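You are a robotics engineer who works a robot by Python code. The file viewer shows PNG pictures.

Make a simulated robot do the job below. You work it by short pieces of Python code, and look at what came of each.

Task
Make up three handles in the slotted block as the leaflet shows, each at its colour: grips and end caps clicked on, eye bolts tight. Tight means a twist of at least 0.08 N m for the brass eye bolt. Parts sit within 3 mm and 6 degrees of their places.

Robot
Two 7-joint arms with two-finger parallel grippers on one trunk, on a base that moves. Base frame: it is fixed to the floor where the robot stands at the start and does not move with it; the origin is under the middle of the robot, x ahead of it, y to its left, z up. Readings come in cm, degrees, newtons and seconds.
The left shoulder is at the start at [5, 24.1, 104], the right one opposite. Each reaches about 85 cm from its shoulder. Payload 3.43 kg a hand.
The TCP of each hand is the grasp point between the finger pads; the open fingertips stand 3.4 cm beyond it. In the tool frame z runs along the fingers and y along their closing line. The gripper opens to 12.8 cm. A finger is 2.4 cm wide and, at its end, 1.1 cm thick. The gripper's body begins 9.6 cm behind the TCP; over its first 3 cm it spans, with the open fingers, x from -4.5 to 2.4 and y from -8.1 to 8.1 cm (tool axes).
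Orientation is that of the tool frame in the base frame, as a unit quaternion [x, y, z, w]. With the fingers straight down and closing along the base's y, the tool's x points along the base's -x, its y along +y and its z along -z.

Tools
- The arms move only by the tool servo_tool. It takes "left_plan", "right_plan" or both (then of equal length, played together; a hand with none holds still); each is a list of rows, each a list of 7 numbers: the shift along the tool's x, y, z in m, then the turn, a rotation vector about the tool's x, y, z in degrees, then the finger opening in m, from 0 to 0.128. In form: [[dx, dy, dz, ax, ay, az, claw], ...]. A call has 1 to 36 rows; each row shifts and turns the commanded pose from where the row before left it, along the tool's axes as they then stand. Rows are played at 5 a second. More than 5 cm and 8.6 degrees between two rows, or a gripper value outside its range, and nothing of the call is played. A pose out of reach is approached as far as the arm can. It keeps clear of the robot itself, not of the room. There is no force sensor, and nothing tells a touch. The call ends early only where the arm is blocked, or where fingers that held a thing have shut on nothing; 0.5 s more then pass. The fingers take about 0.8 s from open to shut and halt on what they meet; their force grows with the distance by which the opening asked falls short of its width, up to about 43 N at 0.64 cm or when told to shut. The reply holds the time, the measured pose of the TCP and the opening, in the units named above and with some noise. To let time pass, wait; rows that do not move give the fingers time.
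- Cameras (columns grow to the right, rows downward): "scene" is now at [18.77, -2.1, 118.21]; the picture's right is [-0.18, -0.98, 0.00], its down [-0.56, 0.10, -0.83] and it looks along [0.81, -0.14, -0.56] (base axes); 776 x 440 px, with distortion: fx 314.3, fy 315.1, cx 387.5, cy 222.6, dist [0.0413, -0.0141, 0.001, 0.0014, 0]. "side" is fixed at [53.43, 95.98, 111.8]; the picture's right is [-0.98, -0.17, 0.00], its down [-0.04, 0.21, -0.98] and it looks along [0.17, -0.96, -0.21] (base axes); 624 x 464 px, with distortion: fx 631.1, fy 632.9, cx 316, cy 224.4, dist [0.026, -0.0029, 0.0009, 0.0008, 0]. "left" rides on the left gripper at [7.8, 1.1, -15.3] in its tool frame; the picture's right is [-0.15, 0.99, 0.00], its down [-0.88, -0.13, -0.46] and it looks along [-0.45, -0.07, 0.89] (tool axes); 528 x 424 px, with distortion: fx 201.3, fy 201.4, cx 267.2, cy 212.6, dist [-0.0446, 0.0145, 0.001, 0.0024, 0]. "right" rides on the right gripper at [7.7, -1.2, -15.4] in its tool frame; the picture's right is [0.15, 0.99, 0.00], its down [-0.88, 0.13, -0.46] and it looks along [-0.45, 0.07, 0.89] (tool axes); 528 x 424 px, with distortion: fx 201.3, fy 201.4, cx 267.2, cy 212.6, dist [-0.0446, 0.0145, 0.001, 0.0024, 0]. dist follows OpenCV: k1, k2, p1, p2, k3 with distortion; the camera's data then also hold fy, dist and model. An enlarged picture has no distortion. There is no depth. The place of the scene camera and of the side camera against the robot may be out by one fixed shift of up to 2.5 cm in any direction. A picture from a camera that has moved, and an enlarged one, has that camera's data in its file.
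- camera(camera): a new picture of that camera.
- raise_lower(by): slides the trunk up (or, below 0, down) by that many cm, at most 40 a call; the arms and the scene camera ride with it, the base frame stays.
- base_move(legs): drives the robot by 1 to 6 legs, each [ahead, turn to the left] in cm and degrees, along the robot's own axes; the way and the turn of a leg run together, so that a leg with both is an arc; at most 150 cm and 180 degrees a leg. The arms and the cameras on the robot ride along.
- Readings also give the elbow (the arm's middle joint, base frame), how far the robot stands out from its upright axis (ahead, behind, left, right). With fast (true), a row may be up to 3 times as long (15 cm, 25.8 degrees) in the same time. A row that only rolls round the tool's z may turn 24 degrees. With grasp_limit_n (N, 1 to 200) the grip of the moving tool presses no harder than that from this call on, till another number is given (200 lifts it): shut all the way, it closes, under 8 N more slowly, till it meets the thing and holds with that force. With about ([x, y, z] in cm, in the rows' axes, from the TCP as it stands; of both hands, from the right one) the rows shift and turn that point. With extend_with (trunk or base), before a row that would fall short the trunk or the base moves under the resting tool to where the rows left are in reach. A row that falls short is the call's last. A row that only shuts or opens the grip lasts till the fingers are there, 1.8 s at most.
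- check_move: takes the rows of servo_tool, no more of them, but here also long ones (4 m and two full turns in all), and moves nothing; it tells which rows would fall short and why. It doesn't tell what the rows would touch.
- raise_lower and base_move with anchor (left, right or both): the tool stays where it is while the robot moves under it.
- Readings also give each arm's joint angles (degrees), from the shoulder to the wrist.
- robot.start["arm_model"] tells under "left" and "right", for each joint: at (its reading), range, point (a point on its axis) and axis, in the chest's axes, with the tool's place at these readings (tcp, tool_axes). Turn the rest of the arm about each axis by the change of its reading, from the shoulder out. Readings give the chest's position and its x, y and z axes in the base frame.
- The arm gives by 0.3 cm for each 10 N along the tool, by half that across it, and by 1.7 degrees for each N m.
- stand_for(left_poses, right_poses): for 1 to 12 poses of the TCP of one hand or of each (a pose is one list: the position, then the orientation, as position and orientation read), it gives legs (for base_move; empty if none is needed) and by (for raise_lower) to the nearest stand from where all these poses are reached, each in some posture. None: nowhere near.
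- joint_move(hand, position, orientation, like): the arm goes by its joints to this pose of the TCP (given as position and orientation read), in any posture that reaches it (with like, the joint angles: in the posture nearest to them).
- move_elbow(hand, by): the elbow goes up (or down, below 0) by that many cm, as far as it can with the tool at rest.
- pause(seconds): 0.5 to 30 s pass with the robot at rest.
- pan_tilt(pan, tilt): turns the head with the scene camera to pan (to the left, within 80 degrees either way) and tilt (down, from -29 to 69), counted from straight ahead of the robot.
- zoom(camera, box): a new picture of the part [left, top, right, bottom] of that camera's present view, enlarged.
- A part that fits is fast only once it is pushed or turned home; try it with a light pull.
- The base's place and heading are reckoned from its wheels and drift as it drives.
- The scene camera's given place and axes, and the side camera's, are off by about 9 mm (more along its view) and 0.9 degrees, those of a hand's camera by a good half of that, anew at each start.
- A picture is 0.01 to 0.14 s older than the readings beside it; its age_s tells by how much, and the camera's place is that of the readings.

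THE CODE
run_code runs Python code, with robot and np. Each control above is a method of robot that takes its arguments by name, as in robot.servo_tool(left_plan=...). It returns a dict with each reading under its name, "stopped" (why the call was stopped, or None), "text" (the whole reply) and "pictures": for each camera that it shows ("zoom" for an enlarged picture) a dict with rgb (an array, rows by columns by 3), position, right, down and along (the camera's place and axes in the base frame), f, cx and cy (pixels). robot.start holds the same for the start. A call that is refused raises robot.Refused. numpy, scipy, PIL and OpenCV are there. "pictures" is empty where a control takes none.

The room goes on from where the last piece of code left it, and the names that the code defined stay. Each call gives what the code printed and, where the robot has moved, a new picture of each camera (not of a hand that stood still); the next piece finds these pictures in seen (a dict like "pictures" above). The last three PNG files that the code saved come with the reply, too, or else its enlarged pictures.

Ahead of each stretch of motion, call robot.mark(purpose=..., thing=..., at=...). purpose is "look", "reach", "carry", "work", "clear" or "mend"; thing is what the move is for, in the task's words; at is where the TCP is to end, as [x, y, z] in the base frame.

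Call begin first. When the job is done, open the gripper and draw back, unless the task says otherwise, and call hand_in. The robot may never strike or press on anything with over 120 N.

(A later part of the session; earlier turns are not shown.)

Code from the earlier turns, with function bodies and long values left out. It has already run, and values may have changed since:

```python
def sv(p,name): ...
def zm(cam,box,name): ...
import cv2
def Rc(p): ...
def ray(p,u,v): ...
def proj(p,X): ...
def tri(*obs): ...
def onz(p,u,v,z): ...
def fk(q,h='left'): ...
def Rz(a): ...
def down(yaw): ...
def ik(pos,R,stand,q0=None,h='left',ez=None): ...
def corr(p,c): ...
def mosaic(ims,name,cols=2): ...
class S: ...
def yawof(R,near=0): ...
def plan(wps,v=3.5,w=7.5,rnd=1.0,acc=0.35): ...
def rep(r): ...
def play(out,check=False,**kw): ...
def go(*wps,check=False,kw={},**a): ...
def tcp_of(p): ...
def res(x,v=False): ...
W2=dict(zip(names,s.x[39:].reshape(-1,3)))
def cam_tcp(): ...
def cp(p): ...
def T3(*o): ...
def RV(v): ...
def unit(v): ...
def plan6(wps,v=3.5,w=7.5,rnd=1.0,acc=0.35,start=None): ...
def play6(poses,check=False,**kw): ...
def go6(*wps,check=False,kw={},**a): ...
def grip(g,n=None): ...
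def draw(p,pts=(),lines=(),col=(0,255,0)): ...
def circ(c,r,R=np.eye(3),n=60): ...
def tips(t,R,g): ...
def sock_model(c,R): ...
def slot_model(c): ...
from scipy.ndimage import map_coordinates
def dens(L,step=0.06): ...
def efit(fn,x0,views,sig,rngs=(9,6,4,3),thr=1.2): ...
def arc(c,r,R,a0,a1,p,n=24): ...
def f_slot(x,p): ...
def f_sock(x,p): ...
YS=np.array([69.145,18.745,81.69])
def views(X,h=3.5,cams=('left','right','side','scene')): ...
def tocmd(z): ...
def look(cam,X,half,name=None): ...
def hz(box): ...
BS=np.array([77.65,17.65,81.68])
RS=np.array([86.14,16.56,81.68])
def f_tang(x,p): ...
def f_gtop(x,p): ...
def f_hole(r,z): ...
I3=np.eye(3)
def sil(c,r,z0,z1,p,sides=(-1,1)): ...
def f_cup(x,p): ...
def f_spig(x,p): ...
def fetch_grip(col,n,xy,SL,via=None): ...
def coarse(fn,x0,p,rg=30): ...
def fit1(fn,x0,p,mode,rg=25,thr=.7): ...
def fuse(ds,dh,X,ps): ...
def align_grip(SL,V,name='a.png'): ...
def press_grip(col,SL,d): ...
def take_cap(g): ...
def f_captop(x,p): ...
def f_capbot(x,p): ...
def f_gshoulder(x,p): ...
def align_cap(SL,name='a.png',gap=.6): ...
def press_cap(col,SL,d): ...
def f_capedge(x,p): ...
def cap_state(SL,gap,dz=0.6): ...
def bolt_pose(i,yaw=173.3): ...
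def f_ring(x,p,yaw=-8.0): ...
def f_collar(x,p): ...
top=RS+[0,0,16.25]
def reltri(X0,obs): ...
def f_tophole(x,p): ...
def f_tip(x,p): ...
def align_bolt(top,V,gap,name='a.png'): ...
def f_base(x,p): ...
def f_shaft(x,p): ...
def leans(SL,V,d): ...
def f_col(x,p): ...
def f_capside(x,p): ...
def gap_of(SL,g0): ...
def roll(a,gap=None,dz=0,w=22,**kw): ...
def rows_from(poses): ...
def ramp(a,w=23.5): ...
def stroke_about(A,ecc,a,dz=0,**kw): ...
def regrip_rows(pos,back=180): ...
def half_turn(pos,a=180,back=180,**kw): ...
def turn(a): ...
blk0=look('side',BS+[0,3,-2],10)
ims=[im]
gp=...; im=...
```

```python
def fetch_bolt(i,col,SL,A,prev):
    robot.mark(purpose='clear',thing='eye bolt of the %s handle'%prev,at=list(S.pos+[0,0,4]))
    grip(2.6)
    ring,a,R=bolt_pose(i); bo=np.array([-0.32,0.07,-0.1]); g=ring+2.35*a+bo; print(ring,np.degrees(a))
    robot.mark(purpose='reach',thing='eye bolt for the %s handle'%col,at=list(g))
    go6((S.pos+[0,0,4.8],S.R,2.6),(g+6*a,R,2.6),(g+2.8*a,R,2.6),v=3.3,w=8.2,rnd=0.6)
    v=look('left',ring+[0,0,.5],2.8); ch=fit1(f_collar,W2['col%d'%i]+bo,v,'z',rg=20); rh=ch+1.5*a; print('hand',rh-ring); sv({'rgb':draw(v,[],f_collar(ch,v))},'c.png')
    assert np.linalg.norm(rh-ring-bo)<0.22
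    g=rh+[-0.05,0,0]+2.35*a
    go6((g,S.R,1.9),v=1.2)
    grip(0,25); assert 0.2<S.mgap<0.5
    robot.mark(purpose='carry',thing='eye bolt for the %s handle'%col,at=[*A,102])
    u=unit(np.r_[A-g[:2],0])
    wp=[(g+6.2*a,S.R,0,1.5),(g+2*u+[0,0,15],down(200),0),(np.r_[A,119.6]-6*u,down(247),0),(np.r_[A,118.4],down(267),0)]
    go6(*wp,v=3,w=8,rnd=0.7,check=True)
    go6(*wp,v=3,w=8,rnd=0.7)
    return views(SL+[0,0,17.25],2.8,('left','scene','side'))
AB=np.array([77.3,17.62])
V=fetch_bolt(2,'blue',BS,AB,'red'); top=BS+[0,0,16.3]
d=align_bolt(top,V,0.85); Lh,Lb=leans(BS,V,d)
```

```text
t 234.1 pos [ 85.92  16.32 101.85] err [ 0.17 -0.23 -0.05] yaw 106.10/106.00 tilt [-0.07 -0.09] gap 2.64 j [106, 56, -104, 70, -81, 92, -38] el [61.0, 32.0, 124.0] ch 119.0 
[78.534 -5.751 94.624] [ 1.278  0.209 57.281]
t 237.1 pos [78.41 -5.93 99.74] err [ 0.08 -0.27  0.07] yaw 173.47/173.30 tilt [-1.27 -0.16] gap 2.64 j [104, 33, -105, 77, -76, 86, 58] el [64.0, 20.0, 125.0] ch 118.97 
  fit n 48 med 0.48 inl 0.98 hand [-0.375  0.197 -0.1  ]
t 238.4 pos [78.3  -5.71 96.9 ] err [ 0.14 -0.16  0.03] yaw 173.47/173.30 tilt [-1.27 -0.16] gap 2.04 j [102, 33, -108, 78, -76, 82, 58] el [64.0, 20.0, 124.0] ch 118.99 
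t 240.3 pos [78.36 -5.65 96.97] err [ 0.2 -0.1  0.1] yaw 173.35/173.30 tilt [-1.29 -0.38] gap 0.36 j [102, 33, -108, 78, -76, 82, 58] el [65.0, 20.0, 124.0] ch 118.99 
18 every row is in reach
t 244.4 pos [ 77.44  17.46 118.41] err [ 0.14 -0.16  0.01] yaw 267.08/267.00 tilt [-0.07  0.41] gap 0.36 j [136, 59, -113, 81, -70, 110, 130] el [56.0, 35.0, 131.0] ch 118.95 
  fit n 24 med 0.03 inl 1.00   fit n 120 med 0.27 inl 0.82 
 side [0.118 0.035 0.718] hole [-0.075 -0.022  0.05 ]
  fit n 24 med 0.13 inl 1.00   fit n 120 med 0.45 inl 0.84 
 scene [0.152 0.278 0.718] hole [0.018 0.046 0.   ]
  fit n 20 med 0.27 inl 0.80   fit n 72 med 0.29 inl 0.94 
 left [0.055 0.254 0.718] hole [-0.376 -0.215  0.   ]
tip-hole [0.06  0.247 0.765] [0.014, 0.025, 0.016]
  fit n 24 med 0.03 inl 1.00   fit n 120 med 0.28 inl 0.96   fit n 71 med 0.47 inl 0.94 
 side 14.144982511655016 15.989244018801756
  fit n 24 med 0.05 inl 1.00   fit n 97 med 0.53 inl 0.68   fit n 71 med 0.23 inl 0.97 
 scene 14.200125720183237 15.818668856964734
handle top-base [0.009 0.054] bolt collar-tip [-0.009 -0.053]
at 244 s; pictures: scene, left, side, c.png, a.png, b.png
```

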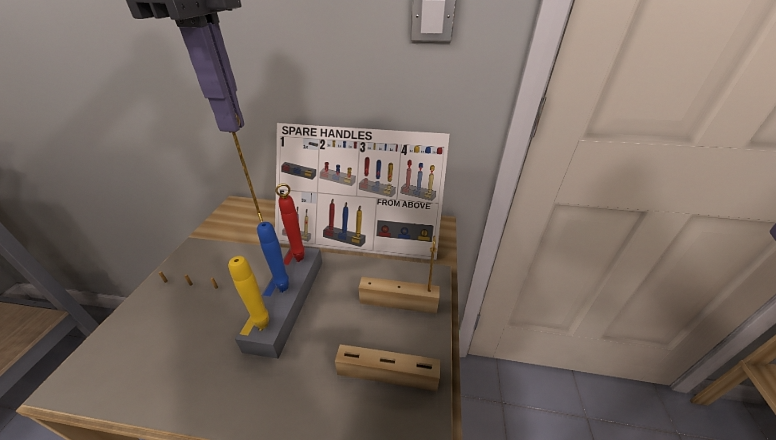

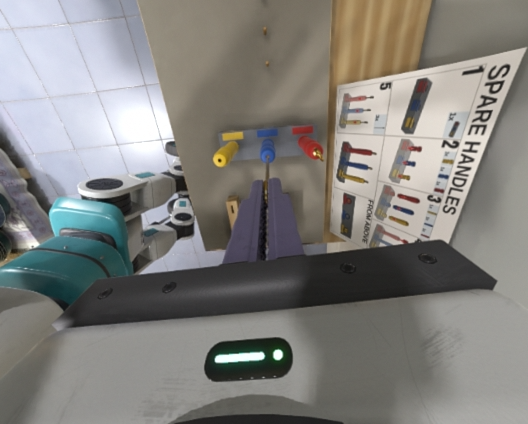

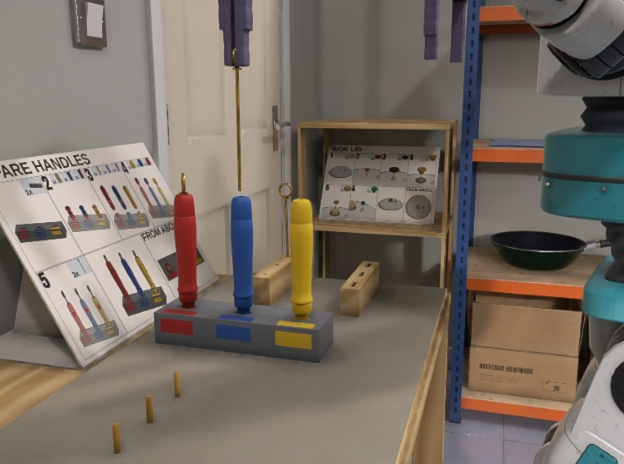

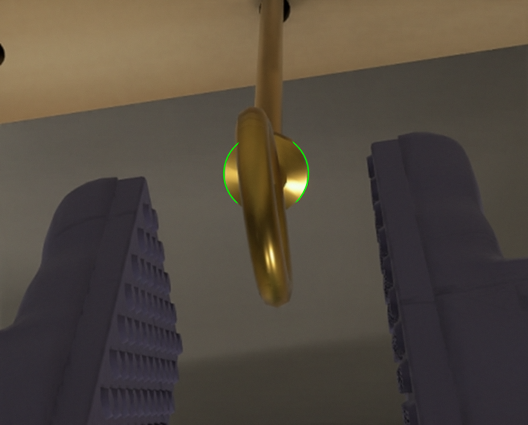

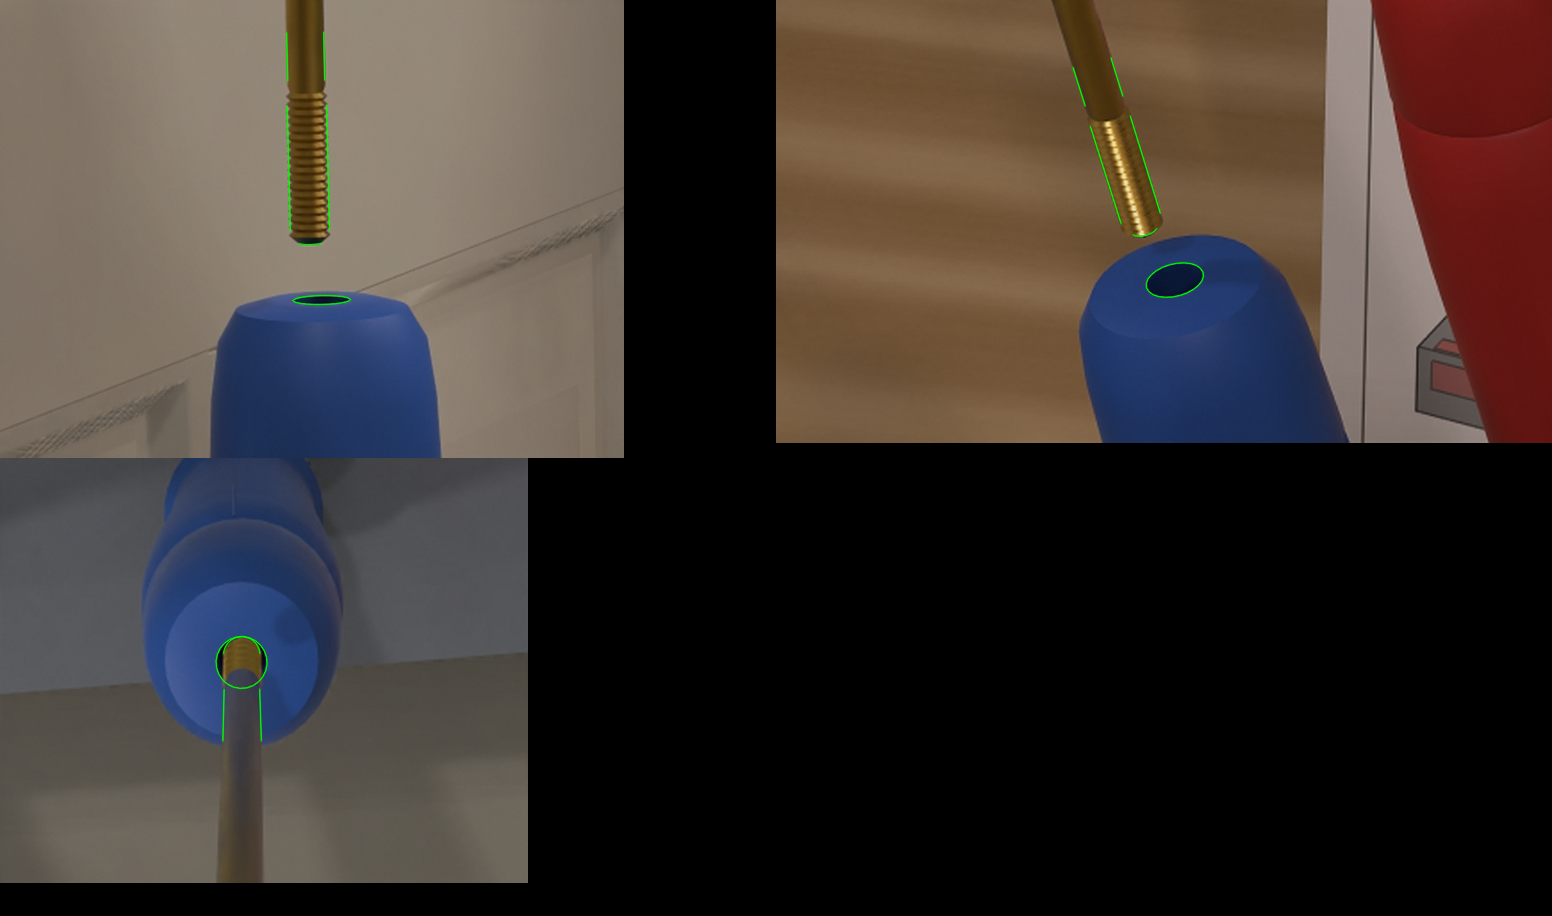

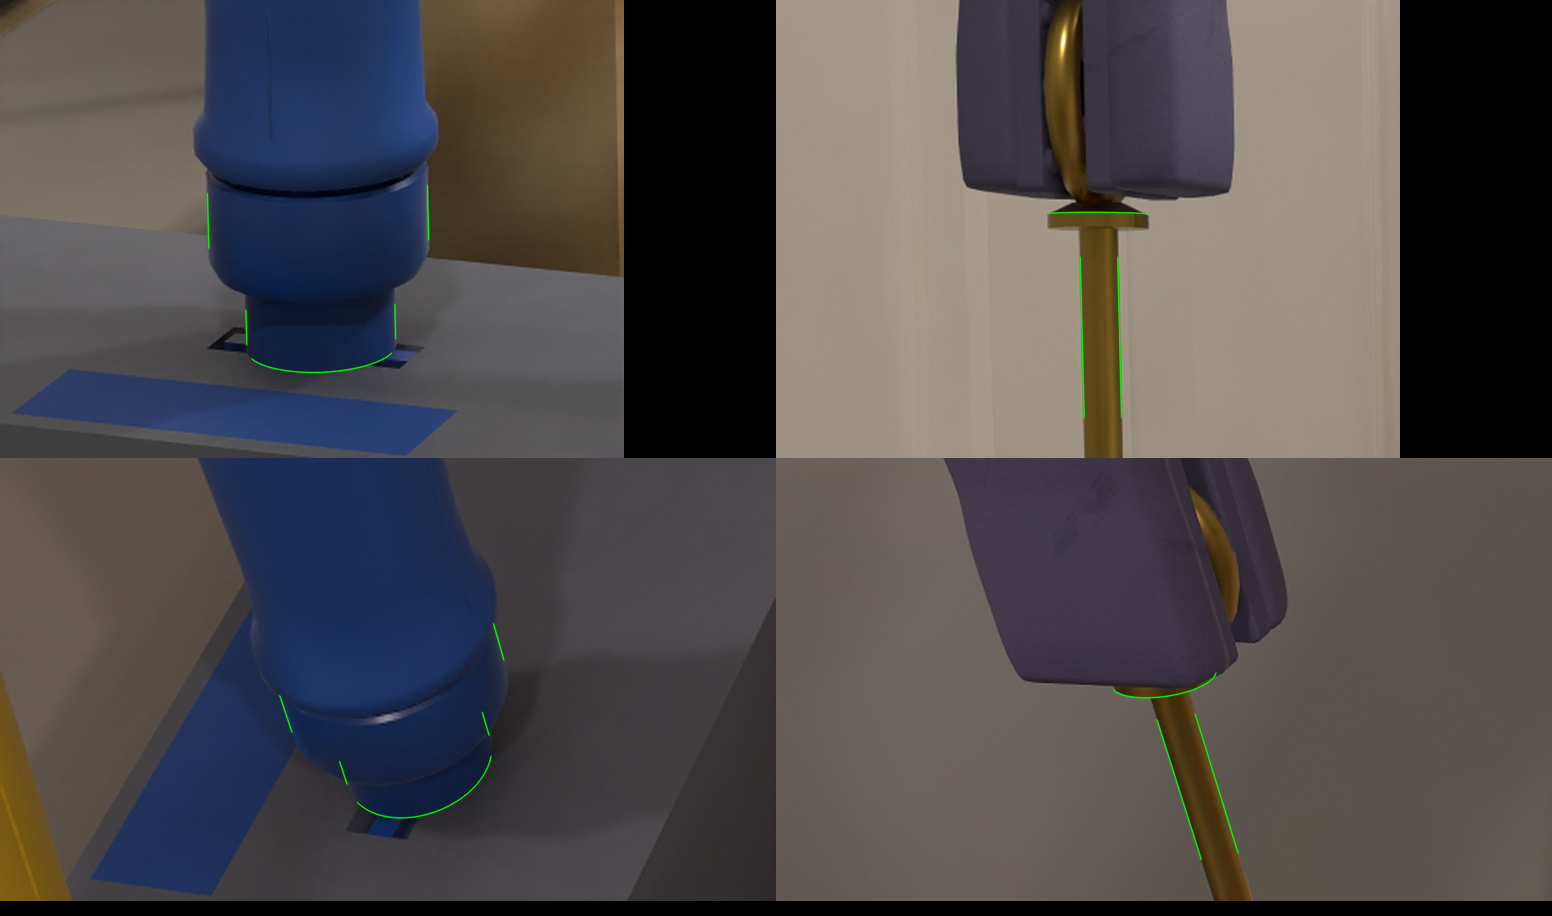

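```python
def f_sh(x,p): return sil(np.array(x[:3]),.225,.15,.6,p)
def shaft_off(SL):
    top=SL+[0,0,16.32]; N=[];b=[];ims=[]
    for c in('side','scene'):
        p=look(c,top+[0,0,0.7],2.1); h=fit1(f_capside if c=='side' else f_cs2,top,p,'v',rg=30); n=unit(np.cross((top-cp(p)['position'])*[1,1,0],[0,0,1]))
        im=cv2.GaussianBlur(p['rgb'].astype(np.float32),(0,0),1.0); ks=np.arange(-.2,.201,.005); sc_=[]
        for k in ks:
            v=0
            for L in f_sh(h+k*n,p):
                P=np.linspace(L[0],L[1],10); e=[proj(cp(p),P+s*.015*n) for s in(-1,1)]
                v+=np.sqrt(np.linalg.norm([map_coordinates(im[...,j],e[0].T[::-1],order=1)-map_coordinates(im[...,j],e[1].T[::-1],order=1) for j in range(3)],axis=0)).sum()
            sc_.append(v)
        k=ks[np.argmax(sc_)]; N.append(n[:2]); b.append(k); ims.append(draw(p,[],f_sh(h+k*n,p)+(f_capside if c=='side' else f_cs2)(h,p)))
    o=np.linalg.solve(N,b); print('\nshaft-hole',o); return o,ims
def f_cs2(x,p): c=np.array(x[:3]); return [arc(c-[0,0,.12],1.07,I3,-140,140,p),arc(c,.35,I3,-90,90,p)]
def feed(SL,d):
    top=SL+[0,0,16.3]
    if np.linalg.norm(d[:2])>0.08:
        go6((S.pos-d+[0,0,0.3],S.R,0),v=0.3,kw={'grasp_limit_n':12})
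        d=align_bolt(top,views(top+[0,0,1],2.8,('left','scene','side')),0.3)
        assert np.linalg.norm(d[:2])<0.13 and 0.1<d[2]<0.5
    p=S.pos-[d[0],d[1],0]; zseat=p[2]-d[2]-15.85; print('zseat',zseat)
    go6((p+[0,0,-0.4*d[2]],S.R,0,0.2+0.3*d[2]),(p+[0,0,-d[2]-0.7],S.R,0),v=0.5,rnd=0.03,kw={'grasp_limit_n':12})
    c1=look('side',top+[0,0,15.2],2.8); c=fit1(f_shaft,top+[0,0,15.3],c1,'v',rg=25); print(c-top)
    assert S.m[2]-S.pos[2]<0.4 and c[2]-top[2]<15.58
    go6((np.r_[p[:2],zseat+1.25],S.R,0),v=1.8)
    o,ims=shaft_off(SL); mosaic(ims,'b.png'); return zseat,o
zseat,o=feed(BS,d)
```

```text
t 245.5 pos [ 77.34  17.11 117.86] err [ 0.1  -0.26 -0.08] yaw 266.92/267.00 tilt [-0.07  0.25] gap 0.43 j [135, 59, -113, 82, -70, 110, 131] el [56.0, 35.0, 131.0] ch 118.95 
  fit n 24 med 0.04 inl 1.00   fit n 120 med 0.26 inl 0.82 
 side [-0.015 -0.004  0.346] hole [-0.077 -0.023  0.048]
  fit n 24 med 0.24 inl 0.96   fit n 120 med 0.39 inl 0.90 
 scene [ 0.003 -0.02   0.346] hole [0.019 0.049 0.   ]
  fit n 21 med 0.25 inl 0.90   fit n 71 med 0.31 inl 1.00 
 left [-0.017  0.004  0.346] hole [-0.357 -0.198  0.   ]
tip-hole [-0.012 -0.01   0.347] [0.002, 0.016, 0.015]
zseat 101.73873228321176
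t 246.8 pos [ 77.38  17.28 116.93] err [ 0.13 -0.1   0.04] yaw 266.92/267.00 tilt [-0.07  0.25] gap 0.43 j [134, 60, -113, 83, -71, 109, 131] el [56.0, 36.0, 131.0] ch 118.96 
  fit n 72 med 0.47 inl 0.90 [-0.129 -0.038 15.571]
t 249.3 pos [ 77.36  17.18 102.91] err [ 0.11 -0.2  -0.08] yaw 267.00/267.00 tilt [-0.08 -0.08] gap 0.43 j [124, 68, -119, 96, -78, 91, 134] el [56.0, 38.0, 126.0] ch 118.98 
  fit n 118 med 0.59 inl 0.62   fit n 48 med 0.26 inl 0.81 
shaft-hole [-0.01  -0.125]
at 249 s; pictures: scene, left, side, a.png, b.png
```

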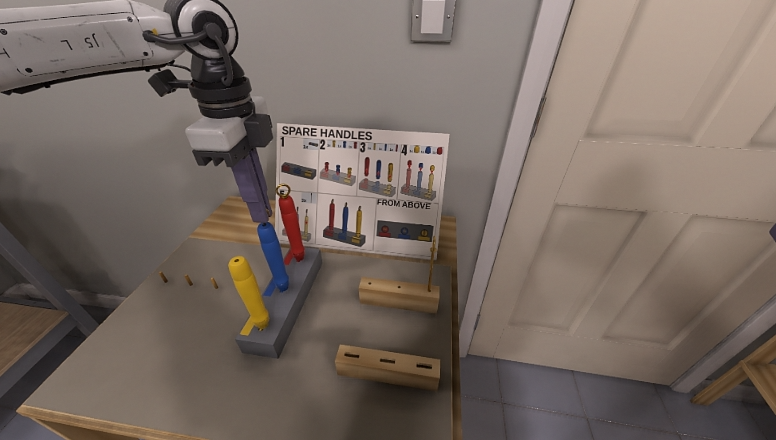

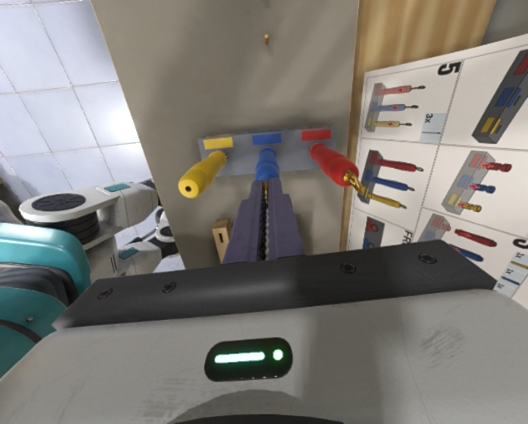

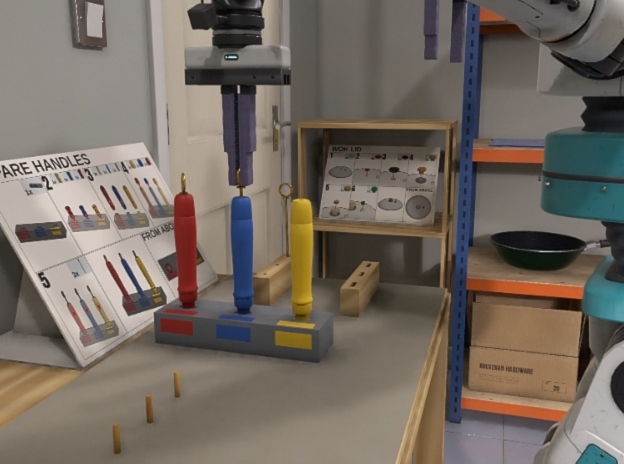

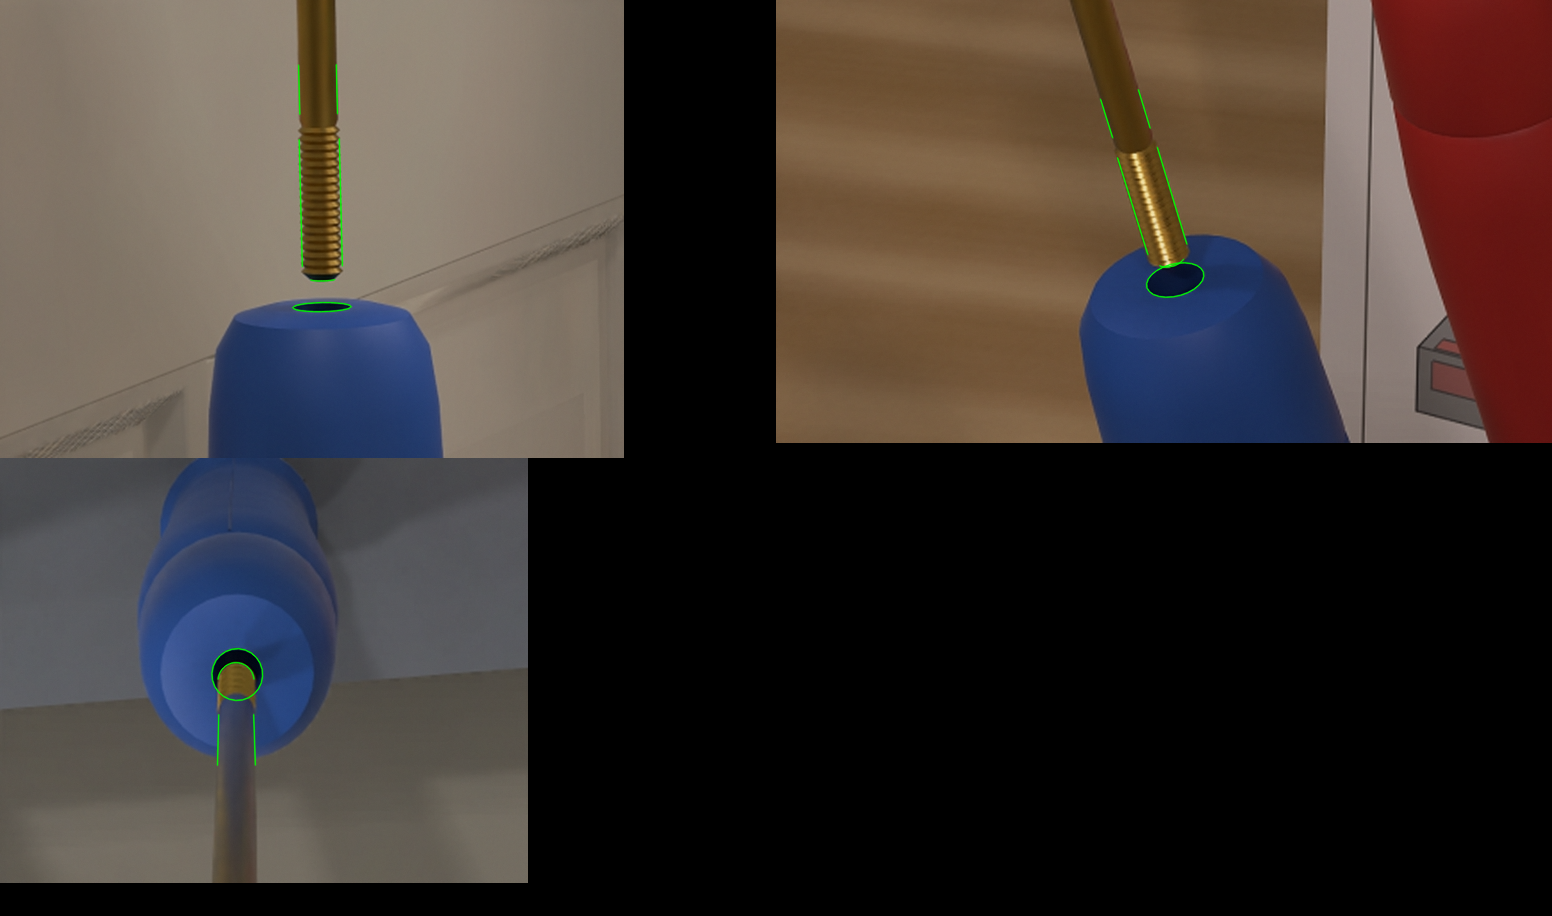

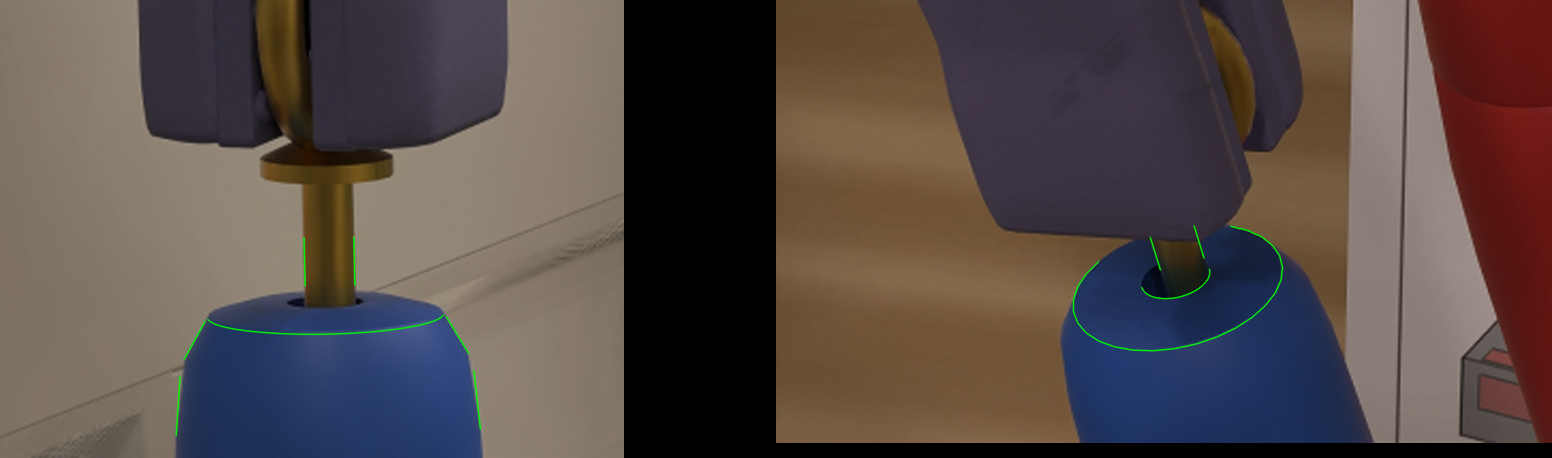

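```python
def start_thread(col,SL,o,zseat,ecc,a):
    p2=S.pos-np.r_[o*0.88,0]
    go6((p2+[0,0,-0.2],S.R,0),(np.r_[p2[:2],zseat+0.2],S.R,0),v=0.28,rnd=0.04)
    g0,i0,_=gap_of(SL,.43); mosaic([i0],'a.png'); assert 0.40<g0<0.46
    robot.mark(purpose='work',thing='eye bolt of the %s handle'%col,at=list(S.pos))
    A=(S.pos+S.R@[ecc,0,0])[:2]
    stroke_about(A,ecc,-a)
    g1,i1,_=gap_of(SL,g0-a/3600)
    mosaic([i0,i1,look('side',SL+[0,0,1.5],2.1),hz([237,160,297,208])],'a.png'); return A,g1
AB,gp=start_thread('blue',BS,o,zseat,0.02,297)
```

```text
t 250.7 pos [ 77.29  17.35 102.39] err [ 0.03 -0.14  0.45] yaw 267.00/267.00 tilt [ 0.16 -0.17] gap 0.43 j [123, 68, -119, 96, -78, 90, 134] el [55.0, 38.0, 126.0] ch 119.0 
  fit n 120 med 0.62 inl 0.60   fit n 96 med 0.48 inl 0.83 
  gap 0.433 side off 0.00 cap [-0.07 -0.02  0.03]
t 254.0 pos [ 77.37  17.24 102.25] err [ 0.09 -0.26  0.31] yaw -29.66/-30.00 tilt [0.14 0.08] gap 0.43 j [115, 69, -109, 96, -81, 93, -162] el [56.0, 38.0, 124.0] ch 119.03 
  fit n 119 med 0.70 inl 0.62   fit n 95 med 0.50 inl 0.72 
  gap 0.350 side off -0.01 cap [-0.13 -0.04  0.04]
at 254 s; pictures: scene, left, side, a.png
```

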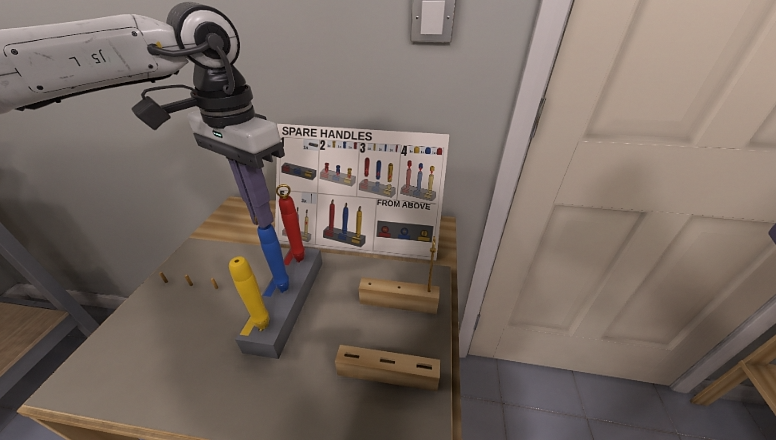

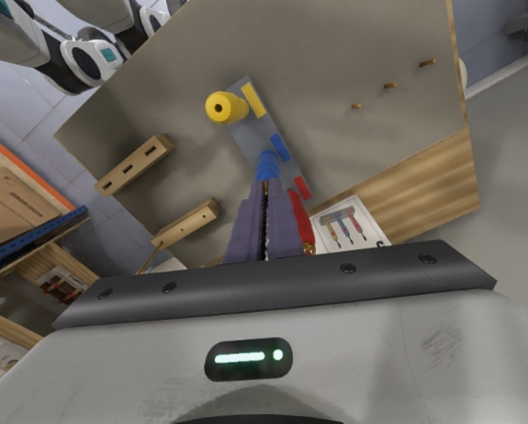

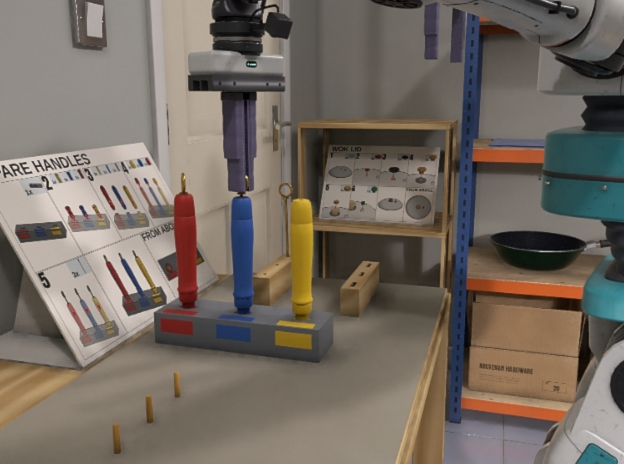

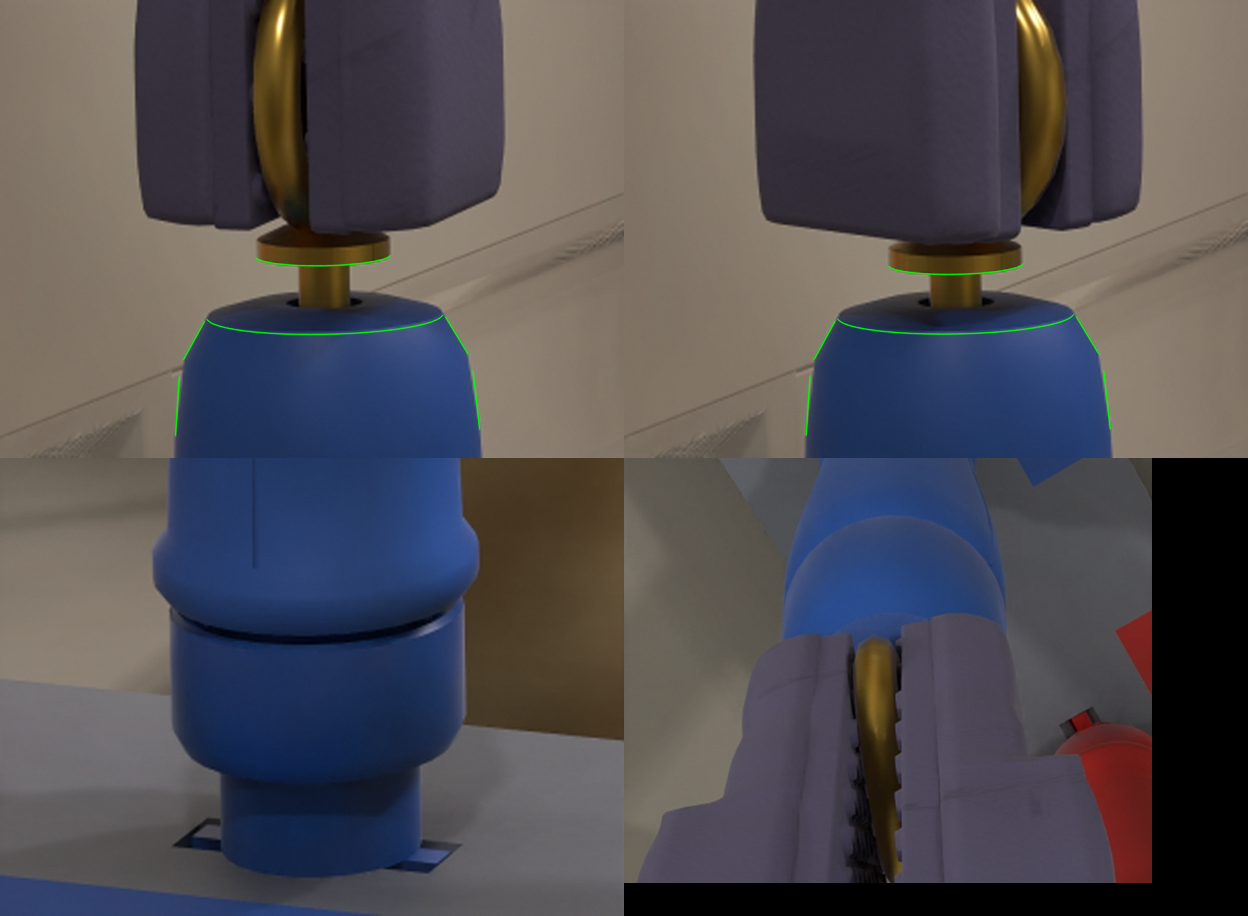

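```python
def drive(SL,A,gp,last):
    g00=S.mgap; pos=np.r_[A,S.pos[2]+0.28]
    for k in range(6):
        half_turn(pos); pos=pos-[0,0,0.045]
        gn,im,_=gap_of(SL,gp-.05); adv=gp-gn; gp=gn; S.gp=gp; S.k=k
        if not(0.035<adv<0.065 and S.mgap<0.5): mosaic([im],'a.png'); raise RuntimeError('advance %.3f'%adv)
    h0=hz([237,160,297,208])
    half_turn(pos,a=last)
    gp,im,_=gap_of(SL,0.026)
    mosaic([im,look('side',SL+[0,0,1.5],2.1),h0,hz([237,160,297,208])],'a.png')
drive(BS,AB+[0.02,0],gp,75)
```

```text
t 260.8 pos [ 77.41  17.29 102.08] err [ 0.13 -0.22 -0.14] yaw -30.38/-30.00 tilt [-0.11  0.03] gap 0.42 j [116, 69, -111, 96, -80, 93, -163] el [56.0, 38.0, 124.0] ch 118.79 
  fit n 120 med 0.38 inl 0.63   fit n 96 med 0.50 inl 0.74 
  gap 0.302 side off 0.00 cap [-0.04 -0.01  0.03]
t 267.6 pos [ 77.44  17.25 102.03] err [ 0.16 -0.26 -0.14] yaw -30.38/-30.00 tilt [0. 0.] gap 0.42 j [115, 69, -109, 96, -81, 93, -162] el [56.0, 38.0, 124.0] ch 119.1 
  fit n 120 med 0.29 inl 0.65   fit n 96 med 0.55 inl 0.73 
  gap 0.253 side off 0.00 cap [-0.06 -0.02  0.04]
t 274.3 pos [ 77.4   17.37 102.09] err [ 0.12 -0.14 -0.04] yaw -30.27/-30.00 tilt [-0.11  0.03] gap 0.42 j [116, 69, -111, 96, -80, 93, -163] el [56.0, 38.0, 124.0] ch 118.82 
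  fit n 120 med 0.37 inl 0.67   fit n 95 med 0.42 inl 0.98 
  gap 0.202 side off 0.00 cap [-0.05 -0.01  0.07]
t 281.1 pos [ 77.41  17.33 102.22] err [ 0.13 -0.18  0.14] yaw -30.02/-30.00 tilt [0.14 0.08] gap 0.43 j [114, 70, -108, 96, -82, 94, -162] el [56.0, 38.0, 124.0] ch 119.04 
  fit n 119 med 0.32 inl 0.66   fit n 96 med 0.47 inl 0.80 
  gap 0.154 side off 0.00 cap [-0.06 -0.02  0.11]
t 287.7 pos [ 77.29  17.29 102.08] err [ 0.01 -0.22  0.04] yaw -30.02/-30.00 tilt [0.25 0.05] gap 0.42 j [115, 70, -109, 96, -81, 93, -162] el [56.0, 38.0, 124.0] ch 119.06 
  fit n 120 med 0.42 inl 0.67   fit n 96 med 0.45 inl 0.71 
  gap 0.101 side off 0.00 cap [-0.09 -0.03  0.04]
t 294.7 pos [ 77.42  17.38 102.01] err [ 0.14 -0.13  0.02] yaw -29.91/-30.00 tilt [-0.08  0.14] gap 0.42 j [116, 69, -111, 96, -81, 93, -162] el [56.0, 38.0, 124.0] ch 118.96 
  fit n 120 med 0.37 inl 0.63   fit n 96 med 0.51 inl 0.75 
  gap 0.054 side off 0.01 cap [0.01 0.   0.07]
t 301.3 pos [ 77.37  17.31 101.95] err [ 0.09 -0.2   0.  ] yaw 75.37/75.00 tilt [0.2 0.3] gap 0.66 j [118, 69, -114, 96, -80, 92, -57] el [56.0, 38.0, 124.0] ch 118.95 
  fit n 119 med 0.30 inl 0.68   fit n 96 med 0.41 inl 0.75 
  gap 0.037 side off -0.00 cap [-0.03 -0.01  0.04]
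at 301 s; pictures: scene, left, side, a.png
```

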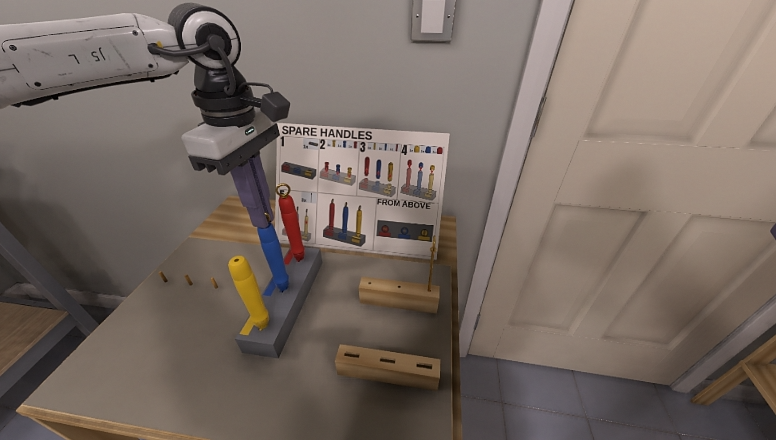

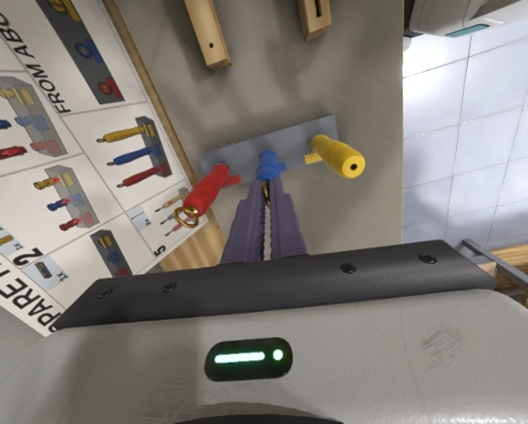

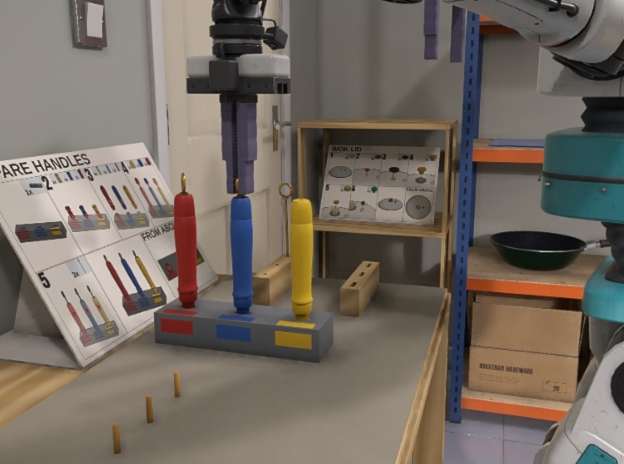

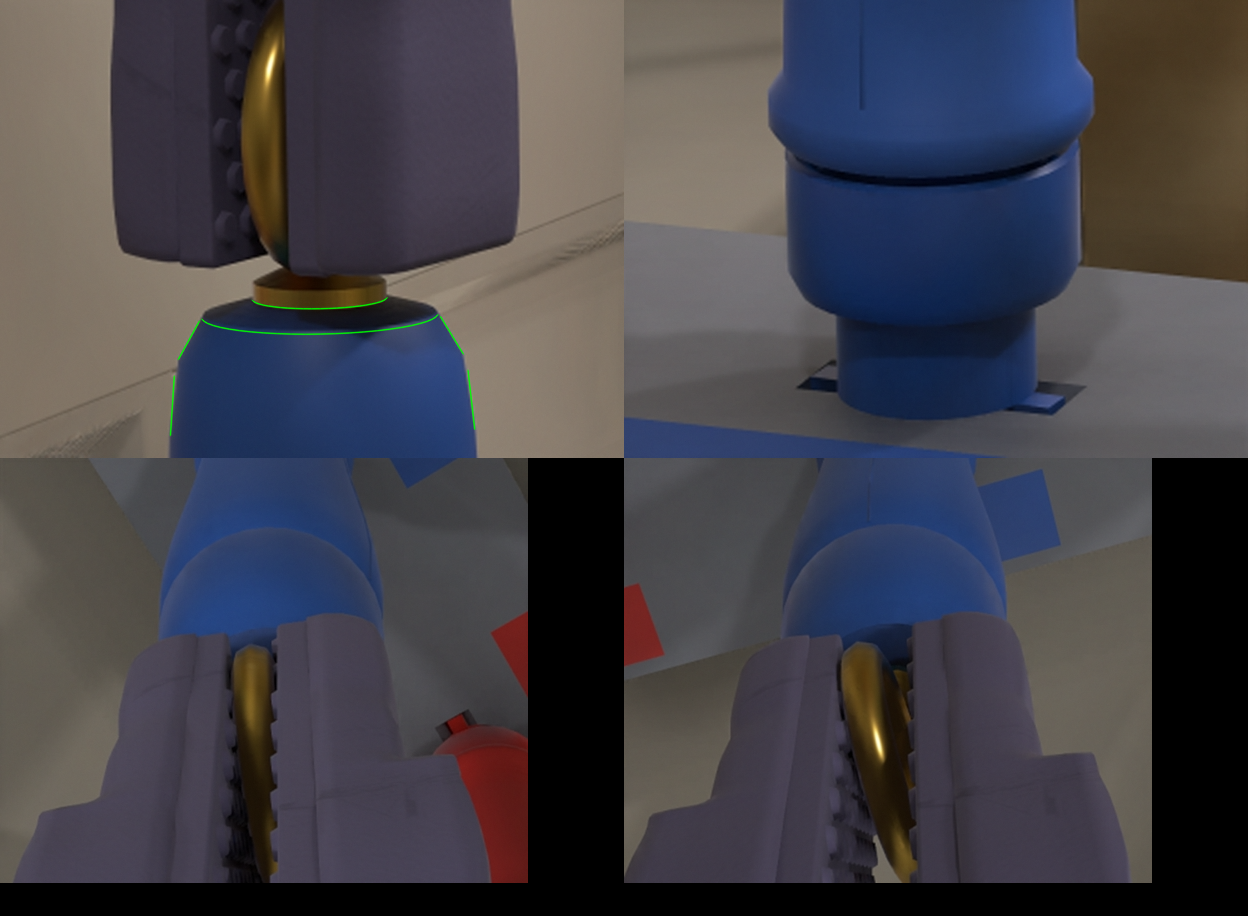

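```python
AY=np.array([68.85,18.47])
V=fetch_bolt(3,'yellow',YS,AY,'blue'); top=YS+[0,0,16.3]
d=align_bolt(top,V,0.8); Lh,Lb=leans(YS,V,d)
```

```text
t 301.9 pos [ 77.38  17.3  101.96] err [ 0.1  -0.21  0.01] yaw 74.89/75.00 tilt [0.34 0.12] gap 2.56 j [118, 69, -114, 96, -80, 92, -57] el [56.0, 38.0, 124.0] ch 118.95 
[ 77.807 -11.725  94.606] [ 1.156  0.394 57.283]
t 305.7 pos [ 77.57 -11.79  99.76] err [-0.02 -0.17  0.1 ] yaw 173.46/173.31 tilt [-1.04 -0.17] gap 2.56 j [109, 21, -115, 69, -66, 81, 58] el [64.0, 14.0, 128.0] ch 119.04 
  fit n 48 med 0.63 inl 0.98 hand [-0.306  0.212 -0.1  ]
t 307.0 pos [ 77.63 -11.69  96.8 ] err [ 0.13 -0.19 -0.06] yaw 173.24/173.31 tilt [-1.06 -0.4 ] gap 1.98 j [106, 21, -116, 70, -68, 77, 59] el [64.0, 15.0, 126.0] ch 119.04 
t 308.4 pos [ 77.62 -11.7   96.78] err [ 0.12 -0.2  -0.08] yaw 173.24/173.31 tilt [-1.06 -0.4 ] gap 0.4 j [106, 21, -116, 70, -68, 77, 59] el [64.0, 15.0, 126.0] ch 119.04 
21 every row is in reach
t 313.1 pos [ 69.02  18.27 118.44] err [ 0.17 -0.2   0.04] yaw 267.08/267.00 tilt [ 0.08 -0.08] gap 0.4 j [153, 68, -124, 101, -64, 111, 141] el [52.0, 40.0, 130.0] ch 119.11 
  fit n 24 med 0.08 inl 1.00   fit n 117 med 0.64 inl 0.76 
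 side [0.015 0.003 1.095] hole [-0.045 -0.009  0.043]
  fit n 24 med 0.00 inl 1.00   fit n 120 med 0.42 inl 0.84 
 scene [-0.116 -0.324  1.095] hole [0.025 0.105 0.   ]
  fit n 24 med 0.12 inl 0.88   fit n 64 med 0.49 inl 0.91 
 left [0.145 0.259 1.095] hole [-0.309  0.02   0.   ]
tip-hole [0.088 0.018 0.956] [0.157, 0.201, 0.217]
  fit n 24 med 0.08 inl 1.00   fit n 120 med 0.25 inl 0.99   fit n 72 med 0.32 inl 0.96 
 side 14.14157223391716 15.964070697449998
  fit n 24 med 0.02 inl 1.00   fit n 106 med 0.59 inl 0.80   fit n 66 med 0.28 inl 0.85 
 scene 14.174575969995928 15.633305905137107
handle top-base [0.015 0.062] bolt collar-tip [-0.074 -0.116]
at 313 s; pictures: scene, left, side, c.png, a.png, b.png
```

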